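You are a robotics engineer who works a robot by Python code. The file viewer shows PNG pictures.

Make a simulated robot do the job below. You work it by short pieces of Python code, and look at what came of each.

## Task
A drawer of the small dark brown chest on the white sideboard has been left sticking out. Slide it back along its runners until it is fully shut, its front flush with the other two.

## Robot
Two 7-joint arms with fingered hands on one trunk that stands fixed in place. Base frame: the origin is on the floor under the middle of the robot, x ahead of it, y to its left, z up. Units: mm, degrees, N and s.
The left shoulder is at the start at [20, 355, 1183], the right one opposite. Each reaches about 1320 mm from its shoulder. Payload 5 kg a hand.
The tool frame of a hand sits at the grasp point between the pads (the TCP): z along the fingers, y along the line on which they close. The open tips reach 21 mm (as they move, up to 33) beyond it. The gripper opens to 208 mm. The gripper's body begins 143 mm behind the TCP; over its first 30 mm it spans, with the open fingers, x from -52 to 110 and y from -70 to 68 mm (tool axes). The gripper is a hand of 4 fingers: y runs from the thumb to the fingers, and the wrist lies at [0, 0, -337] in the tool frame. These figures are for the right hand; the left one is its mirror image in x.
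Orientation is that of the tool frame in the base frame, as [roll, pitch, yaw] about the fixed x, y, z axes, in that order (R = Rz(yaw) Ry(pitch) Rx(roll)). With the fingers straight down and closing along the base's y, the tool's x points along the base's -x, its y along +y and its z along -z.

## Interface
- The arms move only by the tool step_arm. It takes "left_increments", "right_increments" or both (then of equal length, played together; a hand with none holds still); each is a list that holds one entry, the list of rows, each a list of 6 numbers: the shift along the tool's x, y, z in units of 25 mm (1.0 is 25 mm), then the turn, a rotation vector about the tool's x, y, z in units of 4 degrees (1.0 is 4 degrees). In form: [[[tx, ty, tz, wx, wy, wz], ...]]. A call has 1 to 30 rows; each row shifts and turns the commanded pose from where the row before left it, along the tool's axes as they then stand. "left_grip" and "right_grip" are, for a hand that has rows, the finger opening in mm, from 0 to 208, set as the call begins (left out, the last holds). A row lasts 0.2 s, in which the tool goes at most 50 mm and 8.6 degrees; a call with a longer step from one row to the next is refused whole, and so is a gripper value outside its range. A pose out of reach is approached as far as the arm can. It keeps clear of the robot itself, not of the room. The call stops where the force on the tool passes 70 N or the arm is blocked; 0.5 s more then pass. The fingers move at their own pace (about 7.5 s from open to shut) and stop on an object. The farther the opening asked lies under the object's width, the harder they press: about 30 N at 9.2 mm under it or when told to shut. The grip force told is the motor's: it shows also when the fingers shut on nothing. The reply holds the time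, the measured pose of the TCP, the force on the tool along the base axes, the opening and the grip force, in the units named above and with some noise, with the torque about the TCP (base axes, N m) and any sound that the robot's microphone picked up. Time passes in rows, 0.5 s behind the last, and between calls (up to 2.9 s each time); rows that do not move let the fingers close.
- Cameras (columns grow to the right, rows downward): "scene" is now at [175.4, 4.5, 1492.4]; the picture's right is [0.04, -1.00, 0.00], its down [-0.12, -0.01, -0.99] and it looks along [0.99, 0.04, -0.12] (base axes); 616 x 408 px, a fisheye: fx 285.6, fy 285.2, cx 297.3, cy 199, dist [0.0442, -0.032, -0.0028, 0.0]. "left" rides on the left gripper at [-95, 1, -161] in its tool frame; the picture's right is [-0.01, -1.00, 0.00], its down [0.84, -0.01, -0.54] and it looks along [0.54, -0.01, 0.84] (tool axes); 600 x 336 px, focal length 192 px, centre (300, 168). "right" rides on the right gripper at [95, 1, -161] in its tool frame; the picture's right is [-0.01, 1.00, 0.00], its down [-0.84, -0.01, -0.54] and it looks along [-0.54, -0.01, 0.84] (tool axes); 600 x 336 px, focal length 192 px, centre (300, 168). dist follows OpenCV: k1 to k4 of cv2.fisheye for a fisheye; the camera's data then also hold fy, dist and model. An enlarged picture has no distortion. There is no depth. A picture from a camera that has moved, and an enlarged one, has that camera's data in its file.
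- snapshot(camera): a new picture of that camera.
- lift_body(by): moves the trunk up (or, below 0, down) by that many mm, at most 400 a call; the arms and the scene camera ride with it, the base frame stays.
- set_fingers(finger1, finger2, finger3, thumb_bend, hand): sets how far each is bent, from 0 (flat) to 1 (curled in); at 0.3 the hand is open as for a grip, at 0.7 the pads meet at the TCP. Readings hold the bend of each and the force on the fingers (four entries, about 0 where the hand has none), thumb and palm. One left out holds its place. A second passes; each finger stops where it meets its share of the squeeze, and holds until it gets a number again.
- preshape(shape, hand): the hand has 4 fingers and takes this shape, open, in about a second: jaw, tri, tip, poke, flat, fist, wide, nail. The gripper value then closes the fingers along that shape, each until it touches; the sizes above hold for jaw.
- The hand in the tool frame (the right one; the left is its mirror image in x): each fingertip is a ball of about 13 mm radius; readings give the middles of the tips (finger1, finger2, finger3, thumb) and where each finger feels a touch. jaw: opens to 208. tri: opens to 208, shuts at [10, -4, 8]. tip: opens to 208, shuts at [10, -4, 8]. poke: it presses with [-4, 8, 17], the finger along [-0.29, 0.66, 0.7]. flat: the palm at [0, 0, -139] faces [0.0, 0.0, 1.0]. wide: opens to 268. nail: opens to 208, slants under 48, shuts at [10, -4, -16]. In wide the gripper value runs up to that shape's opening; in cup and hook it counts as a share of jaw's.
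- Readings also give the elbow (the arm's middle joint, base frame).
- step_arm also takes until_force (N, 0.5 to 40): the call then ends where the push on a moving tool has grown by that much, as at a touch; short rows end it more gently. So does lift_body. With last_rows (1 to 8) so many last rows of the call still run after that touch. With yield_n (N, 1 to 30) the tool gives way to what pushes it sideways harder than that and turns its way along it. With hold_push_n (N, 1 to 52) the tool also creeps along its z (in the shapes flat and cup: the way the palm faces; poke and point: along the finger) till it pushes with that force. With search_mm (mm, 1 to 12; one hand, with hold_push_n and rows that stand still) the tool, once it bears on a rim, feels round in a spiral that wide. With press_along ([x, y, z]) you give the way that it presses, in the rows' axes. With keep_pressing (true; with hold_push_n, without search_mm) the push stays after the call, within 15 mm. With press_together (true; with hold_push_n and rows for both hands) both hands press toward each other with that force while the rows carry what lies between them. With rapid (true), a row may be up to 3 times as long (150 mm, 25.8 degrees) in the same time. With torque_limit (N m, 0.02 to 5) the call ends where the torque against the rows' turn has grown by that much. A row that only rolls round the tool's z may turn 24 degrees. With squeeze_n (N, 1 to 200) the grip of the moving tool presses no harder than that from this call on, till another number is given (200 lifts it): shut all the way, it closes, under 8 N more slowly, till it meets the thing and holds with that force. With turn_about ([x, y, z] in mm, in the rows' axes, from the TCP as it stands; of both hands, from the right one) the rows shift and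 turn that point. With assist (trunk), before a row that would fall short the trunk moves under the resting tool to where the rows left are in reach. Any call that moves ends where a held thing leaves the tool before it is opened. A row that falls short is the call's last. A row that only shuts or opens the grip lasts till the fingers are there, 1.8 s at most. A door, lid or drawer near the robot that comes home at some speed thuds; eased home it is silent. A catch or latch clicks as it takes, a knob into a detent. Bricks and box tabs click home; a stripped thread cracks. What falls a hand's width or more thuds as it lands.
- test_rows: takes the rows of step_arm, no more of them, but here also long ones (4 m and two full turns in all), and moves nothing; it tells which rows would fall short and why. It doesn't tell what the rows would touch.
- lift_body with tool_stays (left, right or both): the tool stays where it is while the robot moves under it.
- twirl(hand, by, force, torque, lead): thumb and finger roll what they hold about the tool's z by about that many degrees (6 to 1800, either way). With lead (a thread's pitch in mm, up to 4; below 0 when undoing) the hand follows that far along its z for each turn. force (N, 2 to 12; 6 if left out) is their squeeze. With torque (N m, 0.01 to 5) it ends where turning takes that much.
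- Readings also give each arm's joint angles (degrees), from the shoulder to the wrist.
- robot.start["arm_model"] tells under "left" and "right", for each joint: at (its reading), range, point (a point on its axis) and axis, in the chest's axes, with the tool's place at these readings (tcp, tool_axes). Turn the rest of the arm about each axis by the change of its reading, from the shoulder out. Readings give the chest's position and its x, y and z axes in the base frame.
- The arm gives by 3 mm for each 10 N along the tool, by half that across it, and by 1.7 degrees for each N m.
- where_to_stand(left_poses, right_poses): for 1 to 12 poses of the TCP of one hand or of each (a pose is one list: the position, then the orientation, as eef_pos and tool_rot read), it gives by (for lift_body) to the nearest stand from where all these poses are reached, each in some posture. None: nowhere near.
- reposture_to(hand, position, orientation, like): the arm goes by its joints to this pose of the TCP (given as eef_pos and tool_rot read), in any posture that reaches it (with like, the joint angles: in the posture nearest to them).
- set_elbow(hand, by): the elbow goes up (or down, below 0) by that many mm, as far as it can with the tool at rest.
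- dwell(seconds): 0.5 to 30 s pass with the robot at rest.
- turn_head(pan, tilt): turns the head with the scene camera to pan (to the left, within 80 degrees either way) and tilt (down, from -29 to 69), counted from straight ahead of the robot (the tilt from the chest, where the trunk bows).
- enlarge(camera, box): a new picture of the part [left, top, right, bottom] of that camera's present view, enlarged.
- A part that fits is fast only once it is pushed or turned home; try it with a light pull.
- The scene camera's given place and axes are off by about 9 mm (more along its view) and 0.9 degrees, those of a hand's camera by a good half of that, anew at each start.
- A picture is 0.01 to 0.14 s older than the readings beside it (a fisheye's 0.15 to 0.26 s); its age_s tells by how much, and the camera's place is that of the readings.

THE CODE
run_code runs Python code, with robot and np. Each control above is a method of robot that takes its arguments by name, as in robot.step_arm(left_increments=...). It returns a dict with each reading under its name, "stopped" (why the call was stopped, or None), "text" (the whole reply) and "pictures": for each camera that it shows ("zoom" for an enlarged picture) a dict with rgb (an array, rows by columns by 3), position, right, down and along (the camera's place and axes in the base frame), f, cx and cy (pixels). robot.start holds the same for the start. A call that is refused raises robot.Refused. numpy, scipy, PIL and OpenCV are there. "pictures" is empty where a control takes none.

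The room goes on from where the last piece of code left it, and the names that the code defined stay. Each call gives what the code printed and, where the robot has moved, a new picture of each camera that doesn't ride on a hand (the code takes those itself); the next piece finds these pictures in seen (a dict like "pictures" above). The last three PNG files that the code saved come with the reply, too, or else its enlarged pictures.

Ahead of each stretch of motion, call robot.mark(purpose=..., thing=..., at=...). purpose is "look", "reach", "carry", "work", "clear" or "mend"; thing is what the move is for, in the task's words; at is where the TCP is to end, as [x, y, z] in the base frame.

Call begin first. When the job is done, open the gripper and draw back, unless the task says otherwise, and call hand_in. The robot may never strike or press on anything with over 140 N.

Request:
begin()

```text
The code runs in /workdir/runs/start0.
time: 0.0
left_eef_pos: [640.3, 217.0, 1355.6]
left_tool_rot: [179.9, 0.0, 173.5]
left_contact_force: [0.1, 0.2, -0.5]
left_wrist_torque: [0.04, 0.0, 0.0]
left_gripper_width: 208.0
left_finger_force: 0.3
left_shape: jaw
left_bend: [0.3, 0.3, 0.3, 0.3]
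left_finger forces: [0.1, 0.1, 0.1, 0.0, 0.0, 0.0]
left_fingertips: [[-28.6, 118.0, 8.0], [29.1, 116.5, 8.1], [29.1, -116.7, 8.7], [-29.0, -117.1, 7.8]]
left_joint angles: [128.2, 26.9, -87.8, 77.0, -58.9, 115.2, -38.7]
left_elbow: [390.7, 553.2, 1475.1]
right_eef_pos: [616.0, -376.2, 1451.4]
right_tool_rot: [-180.0, 0.0, 173.5]
right_contact_force: [0.0, -0.6, -0.2]
right_wrist_torque: [0.03, 0.02, -0.04]
right_gripper_width: 207.8
right_finger_force: 0.1
right_shape: jaw
right_bend: [0.3, 0.3, 0.3, 0.3]
right_finger forces: [0.1, 0.1, 0.0, 0.0, 0.0, 0.0]
right_fingertips: [[28.9, 116.2, 8.6], [-29.4, 116.3, 9.1], [-29.2, -116.1, 8.7], [29.3, -117.0, 8.3]]
right_joint angles: [150.0, 31.7, -117.2, 69.2, -46.2, 115.2, 131.6]
right_elbow: [260.4, -594.2, 1566.1]
trunk travel left (down, up): [-561.0, 60.0]
chest position: [0.7, 0.1, 1182.3]
chest axes: [[1.0, 0.0, -0.0012], [0.0, 1.0, 0.0], [0.0012, 0.0, 1.0]]
head pan, tilt: [2.4, 6.7]
at 0 s; pictures: scene
```

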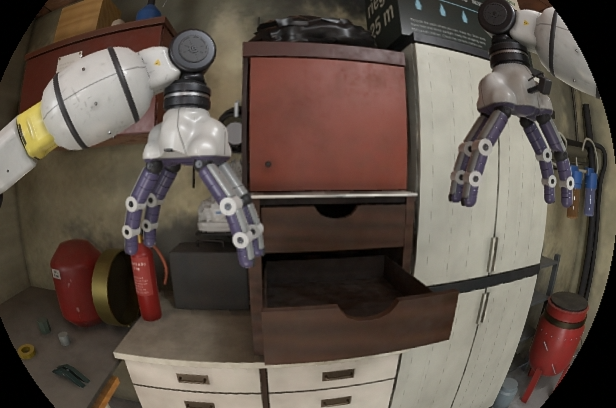

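```python
from PIL import Image
import json
print(robot.start.keys())
for k,v in robot.start['pictures']['scene'].items():
    if k!='rgb': print(k,v)
print(robot.start['arm_model'])
S0=robot.start['pictures']['scene']
Image.fromarray(S0['rgb']).resize((1848,1224),Image.LANCZOS).save('s0.png')
L0=robot.snapshot(camera='left')['pictures']['left']
R0=robot.snapshot(camera='right')['pictures']['right']
Image.fromarray(L0['rgb']).resize((1200,672),Image.LANCZOS).save('l0.png')
Image.fromarray(R0['rgb']).resize((1200,672),Image.LANCZOS).save('r0.png')
for P in (L0,R0):
    print({k:v for k,v in P.items() if k!='rgb'})
```

```text
dict_keys(['stopped', 'text', 'time', 'left_eef_pos', 'left_tool_rot', 'left_contact_force', 'left_wrist_torque', 'left_gripper_width', 'left_finger_force', 'left_shape', 'left_bend', 'left_finger forces', 'left_fingertips', 'left_joint angles', 'left_elbow', 'right_eef_pos', 'right_tool_rot', 'right_contact_force', 'right_wrist_torque', 'right_gripper_width', 'right_finger_force', 'right_shape', 'right_bend', 'right_finger forces', 'right_fingertips', 'right_joint angles', 'right_elbow', 'trunk travel left (down, up)', 'chest position', 'chest axes', 'head pan, tilt', 'pictures', 'arm_model'])
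position [ 175.4    4.5 1492.4]
right [ 0.0427 -0.9991  0.    ]
down [-0.1161 -0.005  -0.9932]
along [ 0.9923  0.0424 -0.1163]
f 285.6
cx 297.3
cy 199.0
fy 285.2
dist [ 0.0442 -0.032  -0.0028  0.    ]
model fisheye
age_s 0.206
{'left': {'at': [128.22, 26.91, -87.84, 76.97, -58.94, 115.16, -38.65], 'range': [[-66.0, 170.0], [-23.0, 147.0], [-147.0, 147.0], [2.0, 144.0], [-164.0, 164.0], [-115.0, 115.0], [-172.0, 172.0]], 'point': [[20.0, 268.6, 0.0], [20.0, 355.3, 0.0], [127.1, 424.5, 84.3], [389.4, 552.9, 292.7], [484.4, 461.4, 374.2], [638.4, 216.4, 510.4], [638.5, 216.4, 455.4]], 'axis': [[0.0, -1.0, 0.0], [-0.6187, 0.0, 0.7856], [-0.7005, -0.4526, -0.5517], [0.6317, -0.0336, -0.7745], [-0.4814, 0.766, -0.4259], [0.8464, 0.5325, 0.0011], [-0.0014, 0.0001, 1.0]], 'slides': [False, False, False, False, False, False, False], 'tcp': [638.9, 216.3, 173.2], 'tool_axes': [[-0.9936, 0.1128, -0.0014], [0.1128, 0.9936, 0.0], [0.0014, -0.0001, -1.0]]}, 'right': {'at': [149.97, 31.65, -117.17, 69.17, -46.23, 115.16, 131.64], 'range': [[-66.0, 170.0], [-23.0, 147.0], [-147.0, 147.0], [2.0, 144.0], [-164.0, 164.0], [-115.0, 115.0], [-172.0, 172.0]], 'point': [[20.0, -268.6, 0.0], [20.0, -355.3, 0.0], [85.2, -435.5, 112.7], [260.5, -594.6, 382.1], [378.3, -544.4, 469.5], [614.8, -377.6, 605.8], [614.9, -377.6, 550.8]], 'axis': [[0.0, -1.0, 0.0], [0.8657, 0.0, -0.5005], [0.4261, -0.5248, 0.7369], [-0.6503, 0.3887, 0.6528], [0.7394, 0.5212, 0.4262], [-0.5759, 0.8175, -0.0007], [0.0013, 0.0001, -1.0]], 'slides': [False, False, False, False, False, False, False], 'tcp': [615.3, -377.6, 268.7], 'tool_axes': [[-0.9936, 0.1127, -0.0013], [0.1127, 0.9936, 0.0002], [0.0013, 0.0001, -1.0]]}}
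{'position': array([ 733.1,  206.5, 1516.6]), 'right': array([-0.0977, -0.9953, -0.001 ]), 'down': array([-0.8385,  0.0818,  0.5387]), 'along': array([-0.536 ,  0.0534, -0.8425]), 'f': 191.5, 'cx': 300.0, 'cy': 168.0, 'age_s': 0.07}
{'position': array([ 522.3, -364.9, 1612.4]), 'right': array([ 1.276e-01,  9.918e-01, -2.000e-04]), 'down': array([ 0.8365, -0.1075,  0.5372]), 'along': array([ 0.5328, -0.0688, -0.8434]), 'f': 191.5, 'cx': 300.0, 'cy': 168.0, 'age_s': 0.095}
at 0 s; pictures: s0.png, l0.png, r0.png
```

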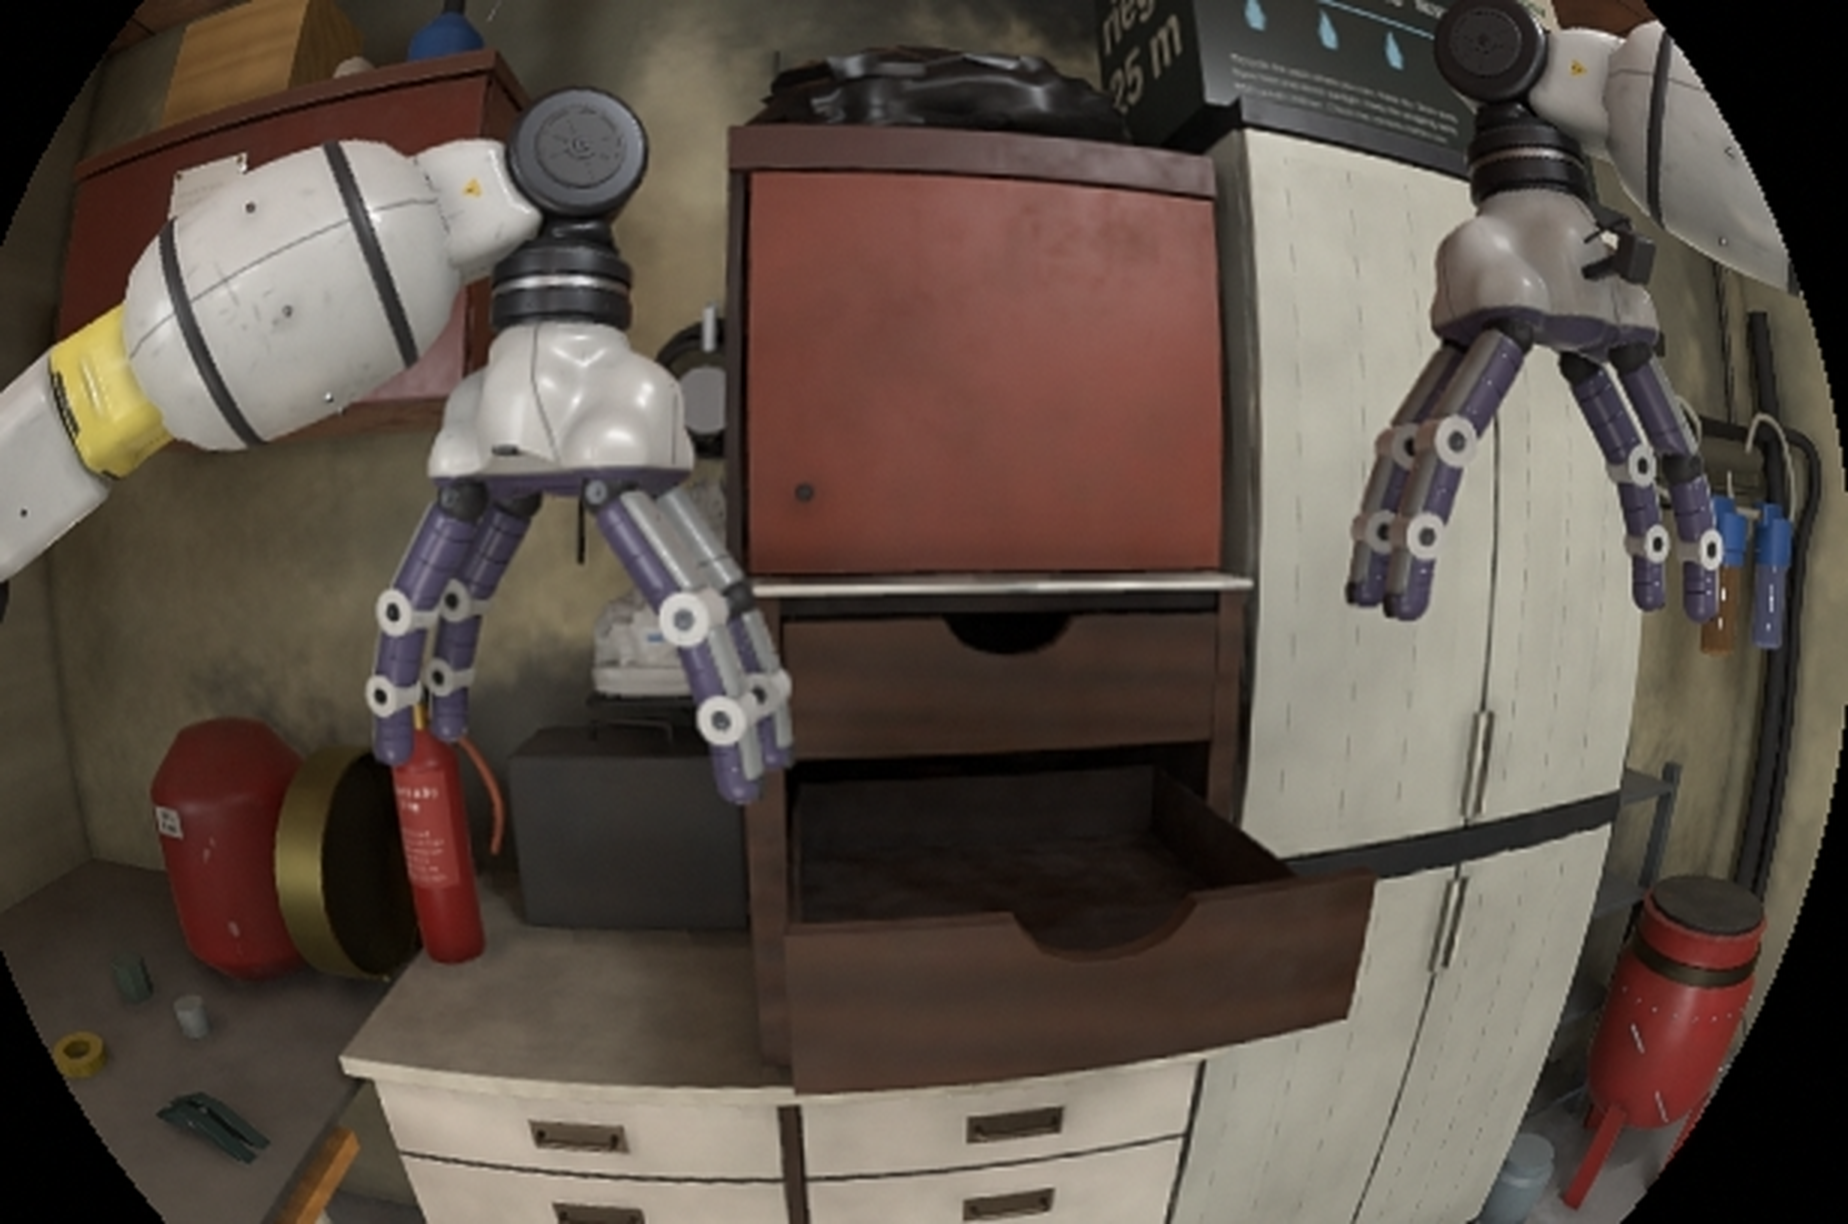

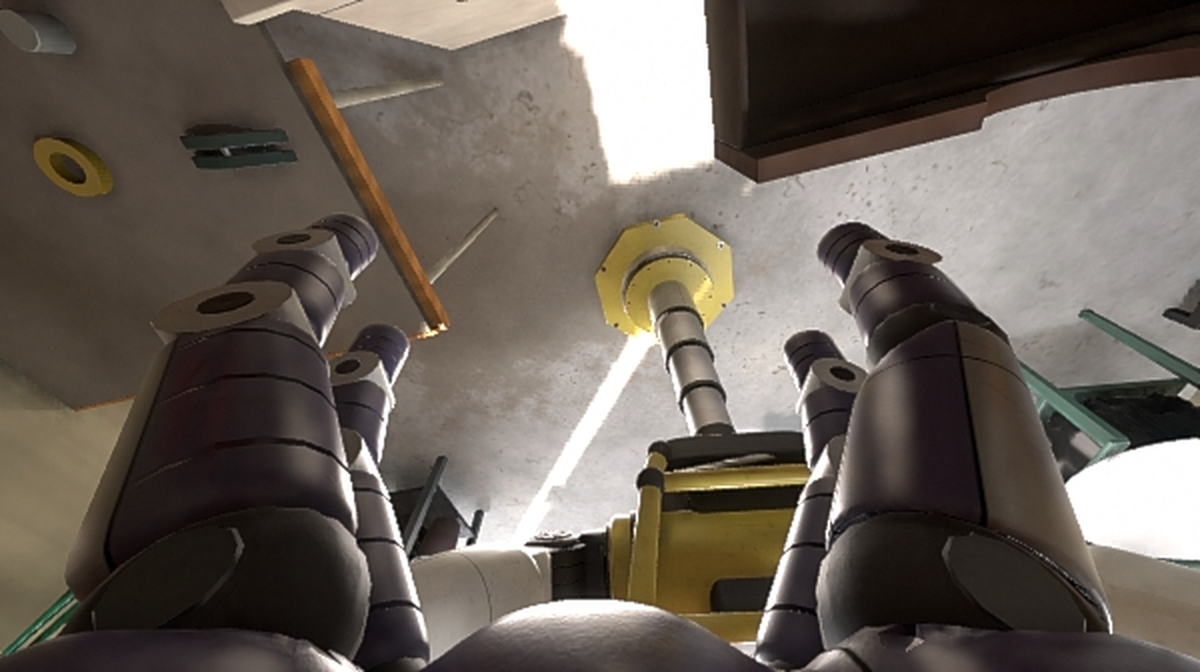

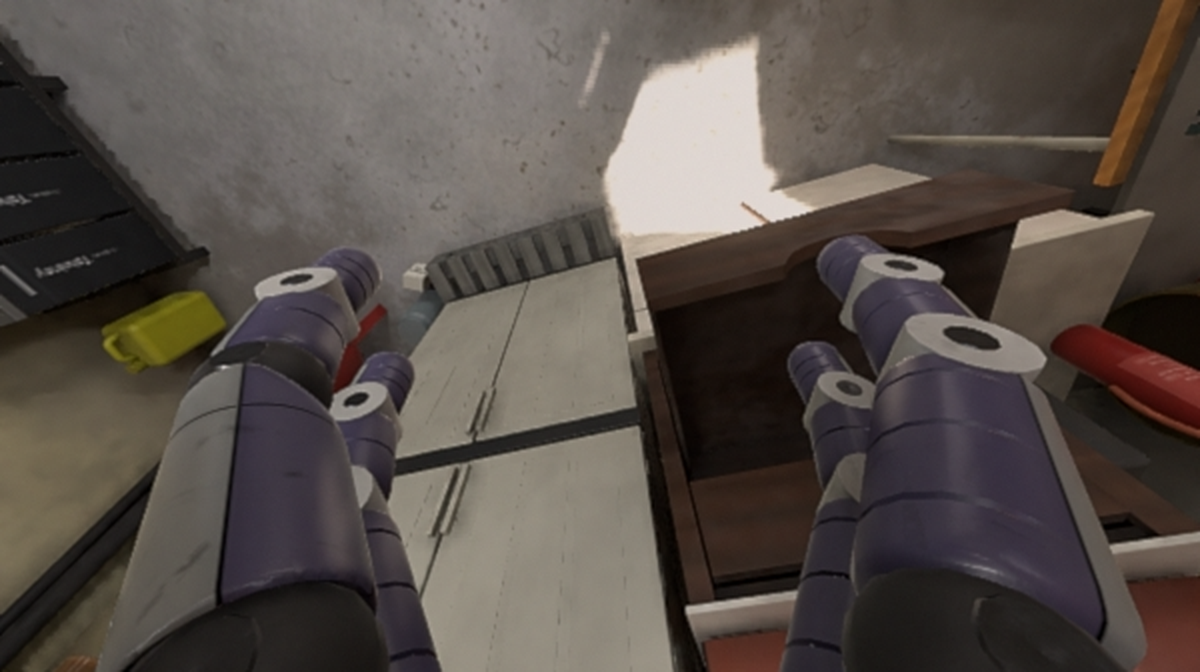

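```python
def save(P,name,gamma=1.0,scale=1):
    a=(255*(P['rgb']/255.)**gamma).astype(np.uint8)
    im=Image.fromarray(a)
    if scale!=1: im=im.resize((int(im.width*scale),int(im.height*scale)),Image.LANCZOS)
    im.save(name)
def info(P): print(P['rgb'].shape,{k:v for k,v in P.items() if k!='rgb'})
ZS=robot.enlarge(camera='scene',box=[230,180,480,380])['pictures']['zoom']; info(ZS); save(ZS,'zs.png',0.6)
ZR=robot.enlarge(camera='right',box=[300,70,600,330])['pictures']['zoom']; info(ZR); save(ZR,'zr.png',0.6)
ZL=robot.enlarge(camera='left',box=[340,0,600,130])['pictures']['zoom']; info(ZL); save(ZL,'zl.png',0.6)
```

```text
(616, 616, 3) {'position': array([ 175.4,    4.5, 1492.4]), 'right': array([ 0.0427, -0.9991,  0.    ]), 'down': array([-0.1161, -0.005 , -0.9932]), 'along': array([ 0.9923,  0.0424, -0.1163]), 'f': 535.9, 'cx': 147.1, 'cy': 95.8, 'age_s': 0.206}
(336, 600, 3) {'position': array([ 522.3, -364.9, 1612.4]), 'right': array([ 1.276e-01,  9.918e-01, -2.000e-04]), 'down': array([ 0.8365, -0.1075,  0.5372]), 'along': array([ 0.5328, -0.0688, -0.8434]), 'f': 247.5, 'cx': 212.3, 'cy': 126.6, 'age_s': 0.095}
(336, 600, 3) {'position': array([ 733.1,  206.5, 1516.6]), 'right': array([-0.0977, -0.9953, -0.001 ]), 'down': array([-0.8385,  0.0818,  0.5387]), 'along': array([-0.536 ,  0.0534, -0.8425]), 'f': 441.9, 'cx': -92.3, 'cy': 387.7, 'age_s': 0.07}
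at 0 s; pictures: zs.png, zr.png, zl.png
```

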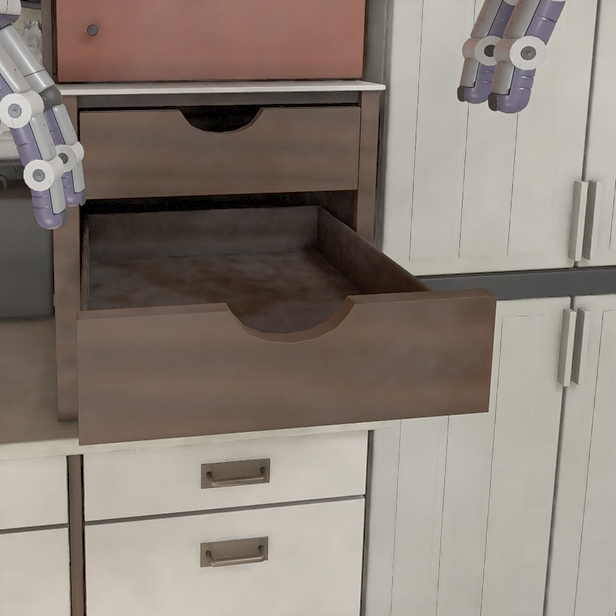

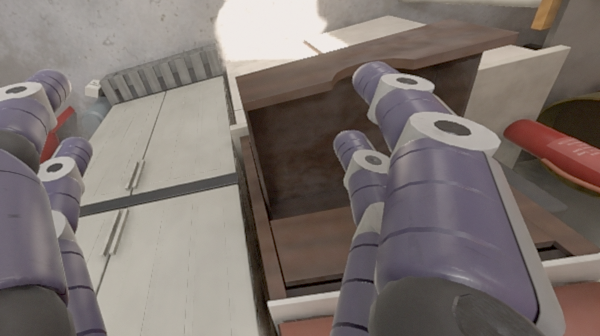

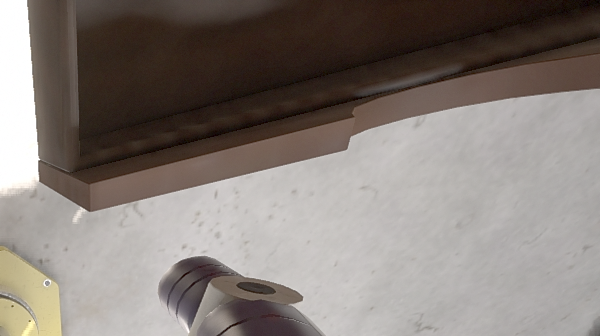

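```python
save(ZS,'zs.png',0.6,2)
ZR1=robot.enlarge(camera='right',box=[300,110,425,180])['pictures']['zoom']; info(ZR1); save(ZR1,'zr1.png',0.6,2)
ZR2=robot.enlarge(camera='right',box=[440,70,565,140])['pictures']['zoom']; info(ZR2); save(ZR2,'zr2.png',0.6,2)
```

```text
(336, 600, 3) {'position': array([ 522.3, -364.9, 1612.4]), 'right': array([ 1.276e-01,  9.918e-01, -2.000e-04]), 'down': array([ 0.8365, -0.1075,  0.5372]), 'along': array([ 0.5328, -0.0688, -0.8434]), 'f': 919.1, 'cx': 0.0, 'cy': 278.4, 'age_s': 0.095}
(336, 600, 3) {'position': array([ 522.3, -364.9, 1612.4]), 'right': array([ 1.276e-01,  9.918e-01, -2.000e-04]), 'down': array([ 0.8365, -0.1075,  0.5372]), 'along': array([ 0.5328, -0.0688, -0.8434]), 'f': 919.1, 'cx': -672.0, 'cy': 470.4, 'age_s': 0.095}
at 0 s; pictures: zs.png, zr1.png, zr2.png
```

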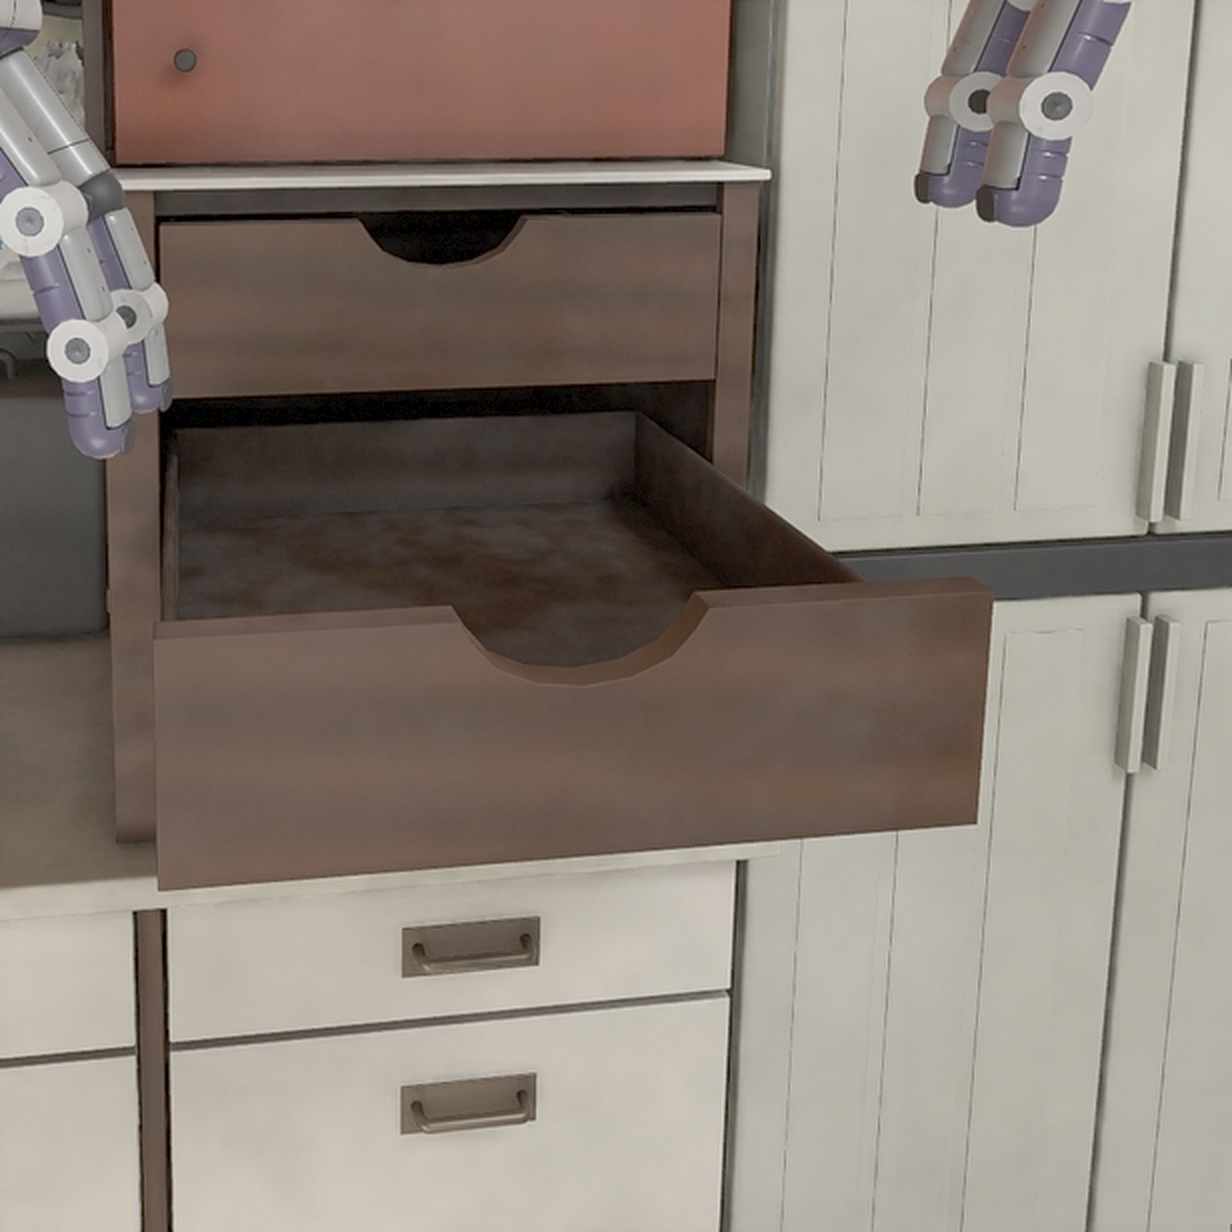

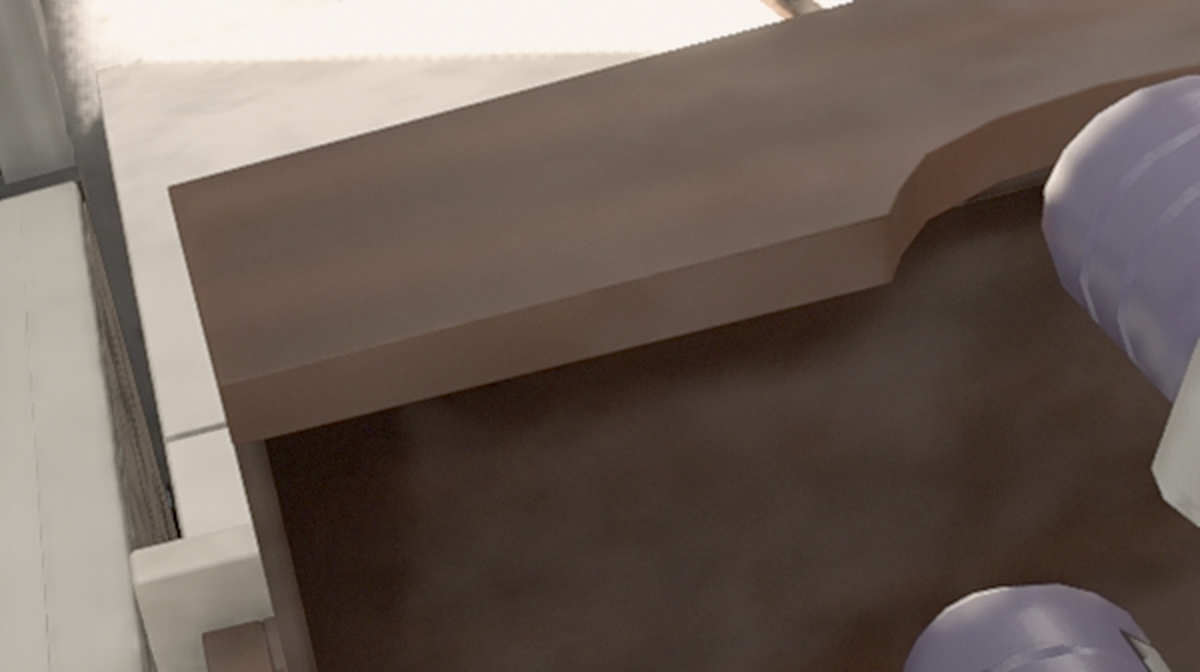

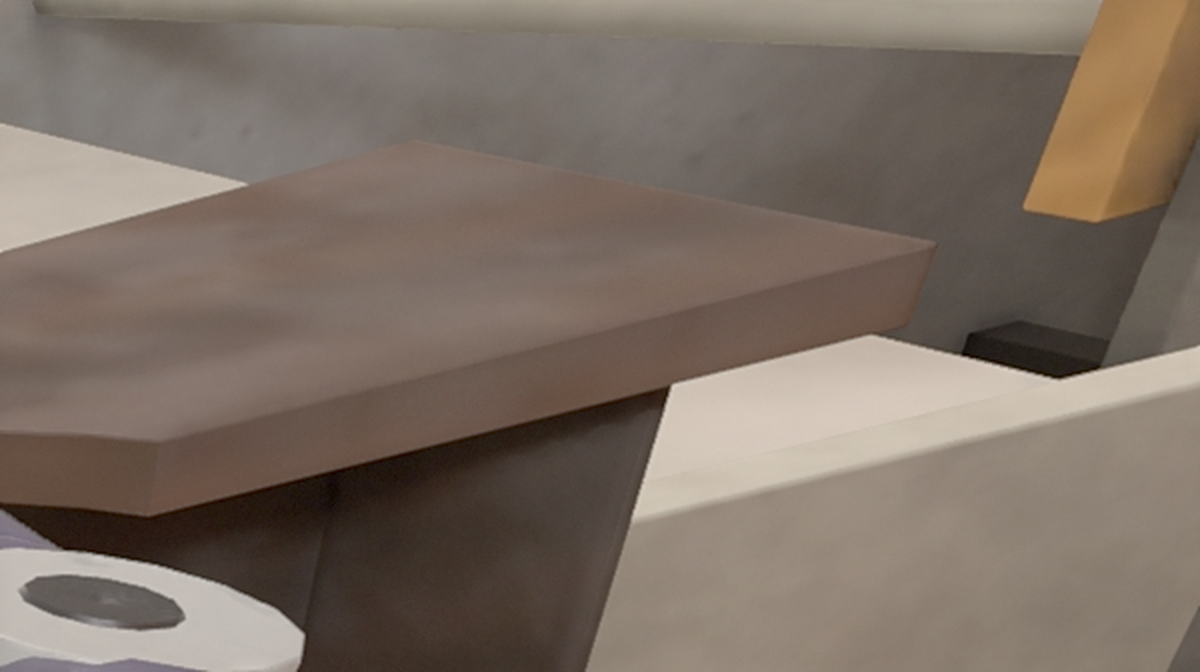

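```python
def ray(P,u,v,s=1):
    u/=s; v/=s
    d=P['along']+P['right']*(u-P['cx'])/P['f']+P['down']*(v-P['cy'])/P['f']
    return np.array(P['position'],float), d/np.linalg.norm(d)
def tri(*rs):
    A=np.zeros((3,3));b=np.zeros(3)
    for o,d in rs:
        M=np.eye(3)-np.outer(d,d);A+=M;b+=M@o
    p=np.linalg.solve(A,b)
    return p.round(1),[round(float(np.linalg.norm(np.cross(p-o,d))),1) for o,d in rs]
pts={}
pts['TL']=tri(ray(ZS,154,640,2),ray(ZR2,936,242,2),ray(ZL,90,211))
pts['TR']=tri(ray(ZS,993,592,2),ray(ZR1,219,386,2))
pts['BR']=tri(ray(ZS,977,823,2),ray(ZR1,168,187,2))
pts['BL']=tri(ray(ZS,159,890,2),ray(ZR2,414,140,2))
pts['NL']=tri(ray(ZS,458,621,2),ray(ZR2,160,442,2),ray(ZL,348,149))
pts['NR']=tri(ray(ZS,709,606,2),ray(ZR1,889,214,2))
pts['upperBR']=tri(ray(ZS,716,379,2),ray(R0,690,481,2))
pts['upperTR']=tri(ray(ZS,720,213,2),ray(R0,714,584,2))
pts['topR']=tri(ray(ZS,771,170,2),ray(R0,688,616,2))
pts['footR']=tri(ray(ZS,780,842,2),ray(ZR1,135,582,2))
for k,v in pts.items(): print(k,v)
ZR3=robot.enlarge(camera='right',box=[300,225,480,336])['pictures']['zoom']; info(ZR3); save(ZR3,'zr3.png',0.6,2)
ZR4=robot.enlarge(camera='right',box=[480,220,600,300])['pictures']['zoom']; info(ZR4); save(ZR4,'zr4.png',0.6,2)
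```

```text
TL (array([ 664.6,   94. , 1213.8]), [1.2, 1.0, 1.0])
TR (array([ 728.9, -339.9, 1217.4]), [1.7, 1.7])
BR (array([ 729.8, -341.9, 1084.7]), [1.5, 1.5])
BL (array([ 666. ,   93.1, 1080.7]), [0.7, 0.7])
NL (array([ 686.1,  -55.2, 1215.9]), [0.8, 0.7, 1.4])
NR (array([ 705.2, -185.3, 1217.9]), [0.6, 0.6])
upperBR (array([1023.7, -295.6, 1245.4]), [2.1, 2.1])
upperTR (array([1033.7, -295. , 1380.3]), [4.6, 4.6])
topR (array([1029.3, -331.9, 1414.3]), [3.6, 3.6])
footR (array([1026.2, -365.4,  846.1]), [4.1, 4.1])
(336, 600, 3) {'position': array([ 522.3, -364.9, 1612.4]), 'right': array([ 1.276e-01,  9.918e-01, -2.000e-04]), 'down': array([ 0.8365, -0.1075,  0.5372]), 'along': array([ 0.5328, -0.0688, -0.8434]), 'f': 579.6, 'cx': 27.6, 'cy': -172.5, 'age_s': 0.095}
(336, 600, 3) {'position': array([ 522.3, -364.9, 1612.4]), 'right': array([ 1.276e-01,  9.918e-01, -2.000e-04]), 'down': array([ 0.8365, -0.1075,  0.5372]), 'along': array([ 0.5328, -0.0688, -0.8434]), 'f': 804.2, 'cx': -660.0, 'cy': -218.4, 'age_s': 0.095}
at 0 s; pictures: zr3.png, zr4.png
```

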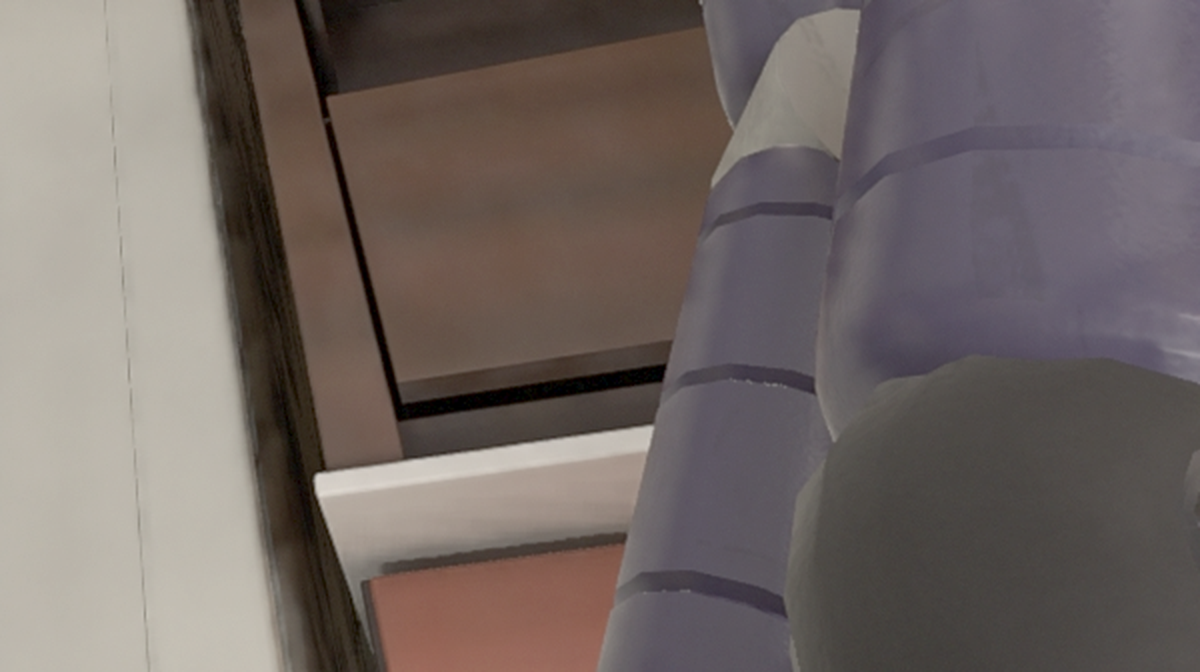

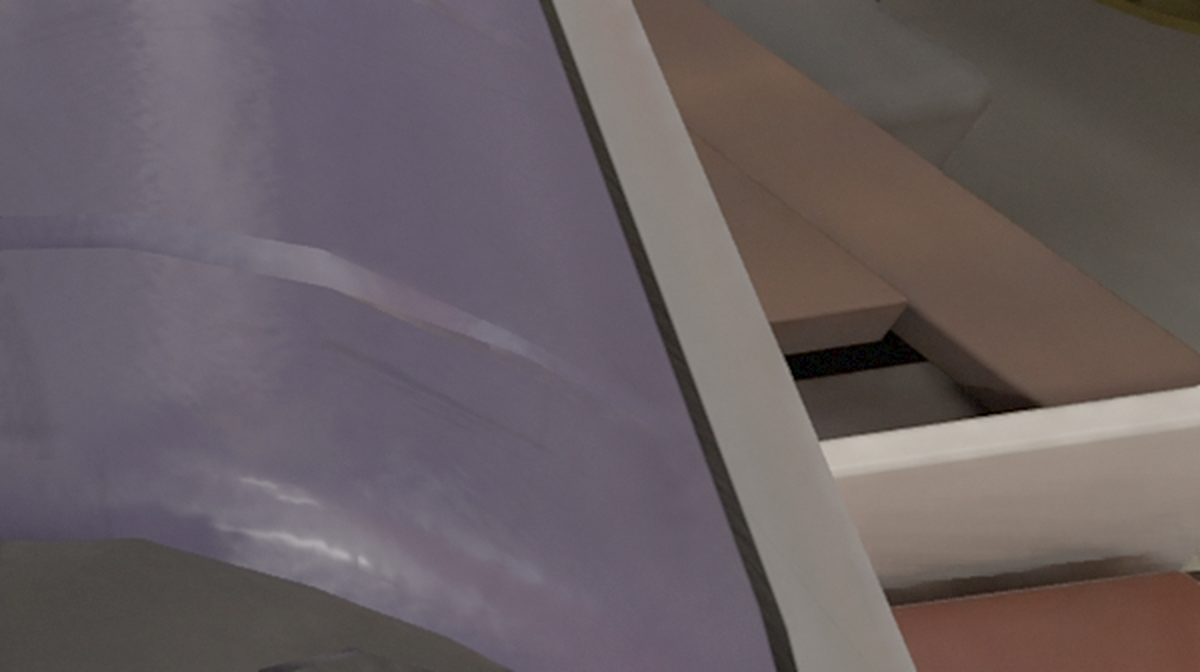

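```python
from scipy.spatial.transform import Rotation as Rot, Slerp
pts['upperBR']=tri(ray(ZS,716,379,2),ray(ZR3,326,97,2))
pts['upperTR']=tri(ray(ZS,720,214,2),ray(ZR3,397,382,2))
pts['upperTL']=tri(ray(ZS,159,224,2),ray(ZR4,908,302,2))
C=np.mean([pts[k][0] for k in ('TL','TR','BL','BR')],0)
e=(pts['TL'][0]+pts['BL'][0]-pts['TR'][0]-pts['BR'][0]); e[2]=0; e/=np.linalg.norm(e)
n=np.array([e[1],-e[0],0]); up=np.array([0,0,1.])
print(C,n,np.degrees(np.arctan2(n[1],n[0])))
def dr(p): p=np.array(p,float); return np.array([(p-C)@n,(p-C)@e,p[2]]).round(1)
for k,v in pts.items(): print(k,dr(v[0]),v[1])
def Rof(r): return Rot.from_euler('xyz',r,degrees=True).as_matrix()
def rows_from(p,R,poses):
    rows=[]
    for q,Q in poses:
        rows.append([*(R.T@(q-p)/25),*(Rot.from_matrix(R.T@Q).as_rotvec(degrees=True)/4)])
        p,R=q,Q
    return [[float(x) for x in r] for r in rows]
def Rpush(tilt):
    t=np.radians(tilt); z=n*np.cos(t)-up*np.sin(t); y=e; return np.column_stack([np.cross(y,z),y,z])
p0=np.array(robot.start['right_eef_pos']); Rs=Rof(robot.start['right_tool_rot'])
print(dr(p0))
def approach(tilt,gap=60,z=1120,N=18):
    R1=Rpush(tilt); p1=C-n*gap; p1[2]=z
    ctrl=p1-n*70+up*40-e*30
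    sl=Slerp([0,1],Rot.from_matrix([Rs,R1])); poses=[]
    for i in range(1,N+1):
        s=(1-np.cos(np.pi*i/N))/2
        poses.append(((1-s)**2*p0+2*s*(1-s)*ctrl+s*s*p1,sl(s).as_matrix()))
    return poses
for tilt in (0,15,25,35):
    poses=approach(tilt)
    p1,R1=poses[-1]
    rows=rows_from(p0,Rs,poses+[(p1+n*d,R1) for d in (50,100,150,200,250,300,350)])
    print(tilt,robot.test_rows(right_increments=[rows])['text'])
```

```text
[ 697.325 -123.675 1149.15 ] [0.98930653 0.14585127 0.        ] 8.386577304512516
TL [-6.0000e-01  2.2010e+02  1.2138e+03] [1.2, 1.0, 1.0]
TR [-3.0000e-01 -2.1850e+02  1.2174e+03] [1.7, 1.7]
BR [ 3.0000e-01 -2.2060e+02  1.0847e+03] [1.5, 1.5]
BL [6.0000e-01 2.1900e+02 1.0807e+03] [0.7, 0.7]
NL [-1.1000e+00  6.9400e+01  1.2159e+03] [0.8, 0.7, 1.4]
NR [-1.2000e+00 -6.2100e+01  1.2179e+03] [0.6, 0.6]
upperBR [ 300.5 -219.  1244.7] [2.4, 2.4]
upperTR [ 299.9 -216.3 1378.1] [1.7, 1.7]
topR [ 298.1 -254.4 1414.3] [3.6, 3.6]
footR [ 290.1 -287.1  846.1] [4.1, 4.1]
upperTL [ 298.5  220.9 1374.5] [1.2, 1.2]
[-117.3 -238.  1451.4]
0 right hand would fall short: row 9, 10, 11, 12, 13, 14, 15, 16, 17, 19, 20, 21, 22, 23, 24 (row 9: joint 1, 7 at its end (1 is at the shoulder); short by 11.0 mm and 3.0 degrees; another posture of the arm reaches the last pose; with assist the robot looks for a place from which the rows are in reach)
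right fingertips at the last pose, as now bent (base frame): [[976.0, 33.0, 1091.0], [976.0, 33.0, 1149.0], [1010.0, -196.0, 1149.0], [1009.0, -197.0, 1091.0]]
15 right hand would fall short: row 10, 11, 12, 13, 14, 15, 16, 17, 19, 21 (row 10: joint 1, 7 at its end (1 is at the shoulder); short by 15.0 mm and 3.0 degrees; another posture of the arm reaches the last pose; with assist the robot looks for a place from which the rows are in reach)
right fingertips at the last pose, as now bent (base frame): [[968.0, 33.0, 1089.0], [983.0, 35.0, 1145.0], [1017.0, -195.0, 1145.0], [1001.0, -198.0, 1089.0]]
25 right hand would fall short: row 11, 12, 13, 14, 15, 16, 18 (row 11: joint 1, 7 at its end (1 is at the shoulder); short by 18.0 mm and 4.0 degrees; another posture of the arm reaches the last pose; with assist the robot looks for a place from which the rows are in reach)
right fingertips at the last pose, as now bent (base frame): [[963.0, 31.0, 1089.0], [987.0, 35.0, 1142.0], [1021.0, -194.0, 1142.0], [996.0, -199.0, 1090.0]]
35 right hand would fall short: row 12, 13, 14, 15, 16 (row 12: joint 1, 7 at its end (1 is at the shoulder); short by 11.0 mm and 2.0 degrees; another posture of the arm reaches the last pose; with assist the robot looks for a place from which the rows are in reach)
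right fingertips at the last pose, as now bent (base frame): [[958.0, 31.0, 1091.0], [991.0, 36.0, 1138.0], [1025.0, -194.0, 1138.0], [992.0, -200.0, 1091.0]]
at 0 s; pictures: scene
```

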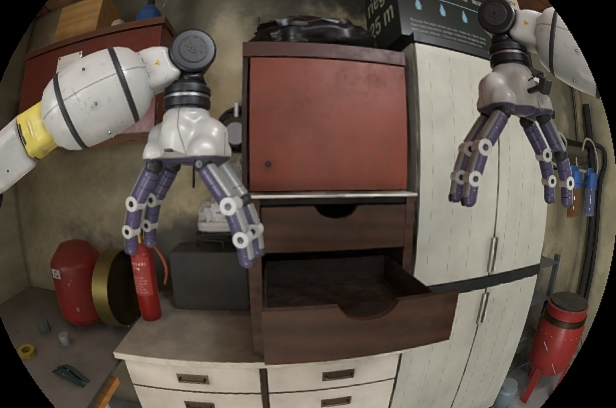

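```python
np.set_printoptions(suppress=True,precision=2)
def approach(hand,tilt,roll=0,gap=60,z=1120,N=18,lat=0,yaw=0,back=70,cz=40,ce=30):
    p0=np.array(robot.start[hand+'_eef_pos']); Rs=Rof(robot.start[hand+'_tool_rot'])
    R1=Rot.from_euler('z',yaw,degrees=True).as_matrix()@Rpush(tilt)@Rot.from_euler('z',roll,degrees=True).as_matrix(); p1=C-n*gap+e*lat; p1[2]=z
    ctrl=p1-n*back+up*cz+e*(ce if hand=='left' else -ce)
    sl=Slerp([0,1],Rot.from_matrix([Rs,R1])); poses=[]
    for i in range(1,N+1):
        s=(1-np.cos(np.pi*i/N))/2
        poses.append(((1-s)**2*p0+2*s*(1-s)*ctrl+s*s*p1,sl(s).as_matrix()))
    return p0,Rs,poses
def tst(hand,*a,**k):
    p0,Rs,poses=approach(hand,*a,**k); p1,R1=poses[-1]
    rows=rows_from(p0,Rs,poses+[(p1+n*d,R1) for d in (50,100,150,200,250,300,350)])
    print(hand,a,k,robot.test_rows(**{hand+'_increments':[rows]})['text'].split('\n')[0])
for tilt in (0,15,30,45): tst('left',tilt,back=90,cz=120,ce=120)
for tilt,roll in ((45,0),(15,90),(15,-90),(30,90),(30,-90),(30,45),(30,-45)): tst('right',tilt,roll,back=30)
```

```text
left (0,) {'back': 90, 'cz': 120, 'ce': 120} left hand would fall short: row 14, 17 (row 14: the arm would meet the robot's body; short by 12.0 mm and 3.0 degrees; another posture of the arm reaches the last pose; with assist the robot looks for a place from which the rows are in reach)
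left (15,) {'back': 90, 'cz': 120, 'ce': 120} left hand would fall short: row 16 (row 16: the arm would meet the robot's body; short by 13.0 mm and 3.0 degrees; another posture of the arm reaches the last pose; with assist the robot looks for a place from which the rows are in reach)
left (30,) {'back': 90, 'cz': 120, 'ce': 120} every row is in reach
left (45,) {'back': 90, 'cz': 120, 'ce': 120} every row is in reach
right (45, 0) {'back': 30} right hand would fall short: row 15, 16 (row 15: joint 1, 3, 7 at its end (1 is at the shoulder); short by 10.0 mm and 3.0 degrees; another posture of the arm reaches the last pose; with assist the robot looks for a place from which the rows are in reach)
right (15, 90) {'back': 30} right hand would fall short: row 9, 10, 11, 12, 13, 14, 15, 16, 17, 18, 19, 20, 21, 22, 23, 24, 25 (row 9: joint 1, 7 at its end (1 is at the shoulder); short by 38.0 mm and 9.0 degrees; another posture of the arm reaches the last pose; with assist the robot looks for a place from which the rows are in reach)
right (15, -90) {'back': 30} right hand would fall short: row 15, 16, 17, 18 (row 15: joint 4 at its end (1 is at the shoulder); short by 9.0 mm and 7.0 degrees; another posture of the arm reaches the last pose; with assist the robot looks for a place from which the rows are in reach)
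right (30, 90) {'back': 30} right hand would fall short: row 9, 10, 11, 12, 13, 14, 15, 16, 17 (row 9: joint 1, 3, 7 at its end (1 is at the shoulder); short by 26.0 mm and 6.0 degrees; another posture of the arm reaches the last pose; with assist the robot looks for a place from which the rows are in reach)
right (30, -90) {'back': 30} every row is in reach
right (30, 45) {'back': 30} right hand would fall short: row 10, 11, 12, 13, 14, 15, 16, 18 (row 10: joint 1, 7 at its end (1 is at the shoulder); short by 20.0 mm and 4.0 degrees; another posture of the arm reaches the last pose; with assist the robot looks for a place from which the rows are in reach)
right (30, -45) {'back': 30} every row is in reach
at 0 s; pictures: scene
```

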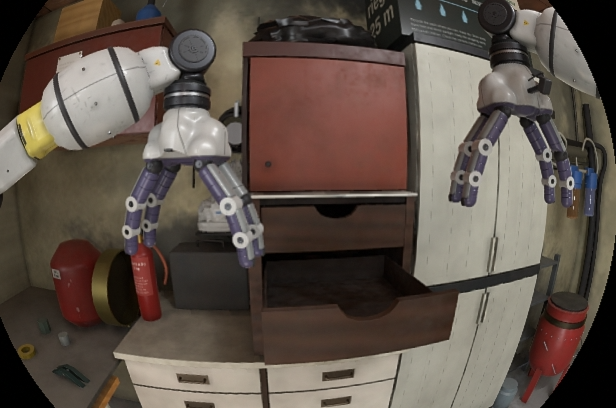

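```python
def handpts(w):
    P=[]
    for sx in (-1,1):
        for sy in (-1,1):
            for y,z in ((w/2+13,20),(w/2+13,-20),(w/2+13,-60),(max(w/2,50),-100),(55,-140)):
                P.append([sx*29,sy*y,z])
            P.append([sx*43,sy*57,-150]);P.append([sx*43,sy*57,-220])
    P.append([-100,0,-161])
    return np.array(P,float)
def clear(p,R,w):
    Q=np.array([dr(p+R@q) for q in handpts(w)])
    lo=np.array([0,-221,1080]);hi=np.array([300,221,1218])
    return np.linalg.norm(np.maximum(0,np.maximum(lo-Q,Q-hi)),axis=1).min()-13
kw=dict(gap=72,z=1128,N=20,lat=25,back=55,cz=70,ce=50)
tst('left',35,**kw)
p0,Rs,poses=approach('left',35,**kw)
rows=rows_from(p0,Rs,poses)
for i,((p,R),r) in enumerate(zip(poses,rows)):
    print(i,dr(p),round(clear(p,R,208)),round(clear(p,R,100)),round(np.linalg.norm(r[:3])*25),round(np.linalg.norm(r[3:])*4,1),(p-337*R[:,2]).round())
```

```text
left (35,) {'gap': 72, 'z': 1128, 'N': 20, 'lat': 25, 'back': 55, 'cz': 70, 'ce': 50} every row is in reach
0 [  -8.2  342.  1353.7] 103 114 4 0.3 [ 637.  213. 1691.]
1 [ -12.5  332.2 1347.9] 98 105 12 1.0 [ 628.  202. 1685.]
2 [ -19.3  316.5 1338.7] 90 92 19 1.7 [ 614.  186. 1675.]
3 [ -28.1  295.7 1326.3] 80 78 26 2.3 [ 595.  163. 1662.]
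4 [ -38.2  270.9 1311.3] 70 66 31 2.9 [ 573.  137. 1645.]
5 [ -48.9  243.3 1294.4] 60 55 34 3.4 [ 547.  107. 1625.]
6 [ -59.3  214.2 1276.1] 52 46 36 3.8 [ 520.   75. 1602.]
7 [ -68.9  184.8 1257.2] 48 32 36 4.1 [ 492.   42. 1576.]
8 [ -77.   156.5 1238.2] 42 24 35 4.3 [ 466.   11. 1548.]
9 [ -83.2  130.1 1219.9] 26 27 33 4.4 [ 441.  -19. 1519.]
10 [ -87.2  106.4 1202.6] 27 32 30 4.4 [ 418.  -47. 1489.]
11 [ -89.1   85.9 1186.8] 31 36 26 4.3 [ 399.  -71. 1459.]
12 [ -89.    68.7 1172.7] 33 37 22 4.1 [ 384.  -92. 1431.]
13 [ -87.2   55.  1160.6] 34 36 18 3.8 [ 372. -109. 1404.]
14 [ -84.4   44.4 1150.4] 33 35 15 3.4 [ 363. -123. 1380.]
15 [ -80.9   36.6 1142.2] 31 32 12 2.9 [ 357. -133. 1360.]
16 [ -77.5   31.1 1135.9] 29 30 9 2.3 [ 353. -141. 1343.]
17 [ -74.6   27.6 1131.5] 28 28 6 1.7 [ 351. -146. 1331.]
18 [ -72.7   25.6 1128.9] 26 26 4 1.0 [ 350. -149. 1324.]
19 [ -72.   25. 1128.] 26 26 1 0.3 [ 349. -150. 1321.]
at 0 s; pictures: scene
```

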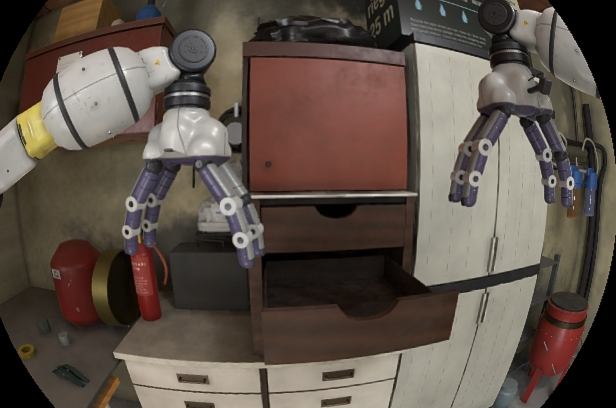

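```python
kw=dict(gap=72,z=1128,N=20,lat=25,back=70,cz=75,ce=55)
p0,Rs,poses=approach('left',35,**kw)
rows=rows_from(p0,Rs,poses)
t=robot.test_rows(left_increments=[rows])['text']; print(t)
if 'every row is in reach' in t:
    pc,Rc=poses[-1]
    robot.mark(purpose='reach',thing='the front of the drawer that sticks out',at=[float(x) for x in pc])
    r=robot.step_arm(left_increments=[rows],left_grip=100)
    print(r['text']); print(dr(r['left_eef_pos']),Rot.from_matrix(Rc).as_euler('xyz',degrees=True))
    L1=robot.snapshot(camera='left')['pictures']['left']; save(L1,'l1.png',0.7,2)
```

```text
every row is in reach
left fingertips at the last pose, as now bent (base frame): [[627.0, 8.0, 1148.0], [594.0, 4.0, 1100.0], [629.0, -228.0, 1101.0], [661.0, -223.0, 1148.0]]
time: 4.3
left_eef_pos: [619.7, -112.1, 1128.6]
left_tool_rot: [-179.2, 54.9, -171.1]
left_contact_force: [-0.3, -0.7, -0.4]
left_wrist_torque: [-0.03, -0.05, -0.01]
left_gripper_width: 99.5
left_finger_force: 0.1
left_shape: jaw
left_bend: [0.51, 0.51, 0.51, 0.51]
left_finger forces: [0.0, 0.0, 0.0, 0.1, 0.1, 0.0]
left_fingertips: [[-29.4, 62.4, 7.6], [28.9, 61.4, 7.8], [29.1, -62.2, 7.8], [-28.6, -62.8, 9.3]]
left_joint angles: [138.8, -6.6, -108.3, 111.0, -98.9, 81.5, 34.5]
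left_elbow: [360.8, 264.7, 1556.4]
right_eef_pos: [615.9, -376.2, 1451.5]
right_tool_rot: [-180.0, 0.0, 173.5]
right_contact_force: [-0.2, -0.6, -0.5]
right_wrist_torque: [0.0, -0.02, -0.02]
right_gripper_width: 207.8
right_finger_force: 0.1
right_shape: jaw
right_bend: [0.3, 0.3, 0.3, 0.3]
right_finger forces: [0.1, 0.0, 0.0, 0.0, 0.1, 0.0]
right_fingertips: [[28.9, 116.2, 8.6], [-29.4, 116.3, 9.1], [-29.2, -116.1, 8.7], [29.3, -117.0, 8.3]]
right_joint angles: [150.0, 31.7, -117.1, 69.2, -46.2, 115.1, 131.7]
right_elbow: [260.4, -594.2, 1566.1]
left joints allow a turn about the tool's z of: [200.0, -140.0]
trunk travel left (down, up): [-561.0, 60.0]
chest position: [0.7, 0.1, 1182.6]
chest axes: [[1.0, 0.0, -0.0012], [0.0, 1.0, 0.0], [0.0012, 0.0, 1.0]]
head pan, tilt: [2.4, 6.7]
[ -75.1   22.8 1128.6] [-180.     55.   -171.61]
at 4 s; pictures: scene, l1.png
```

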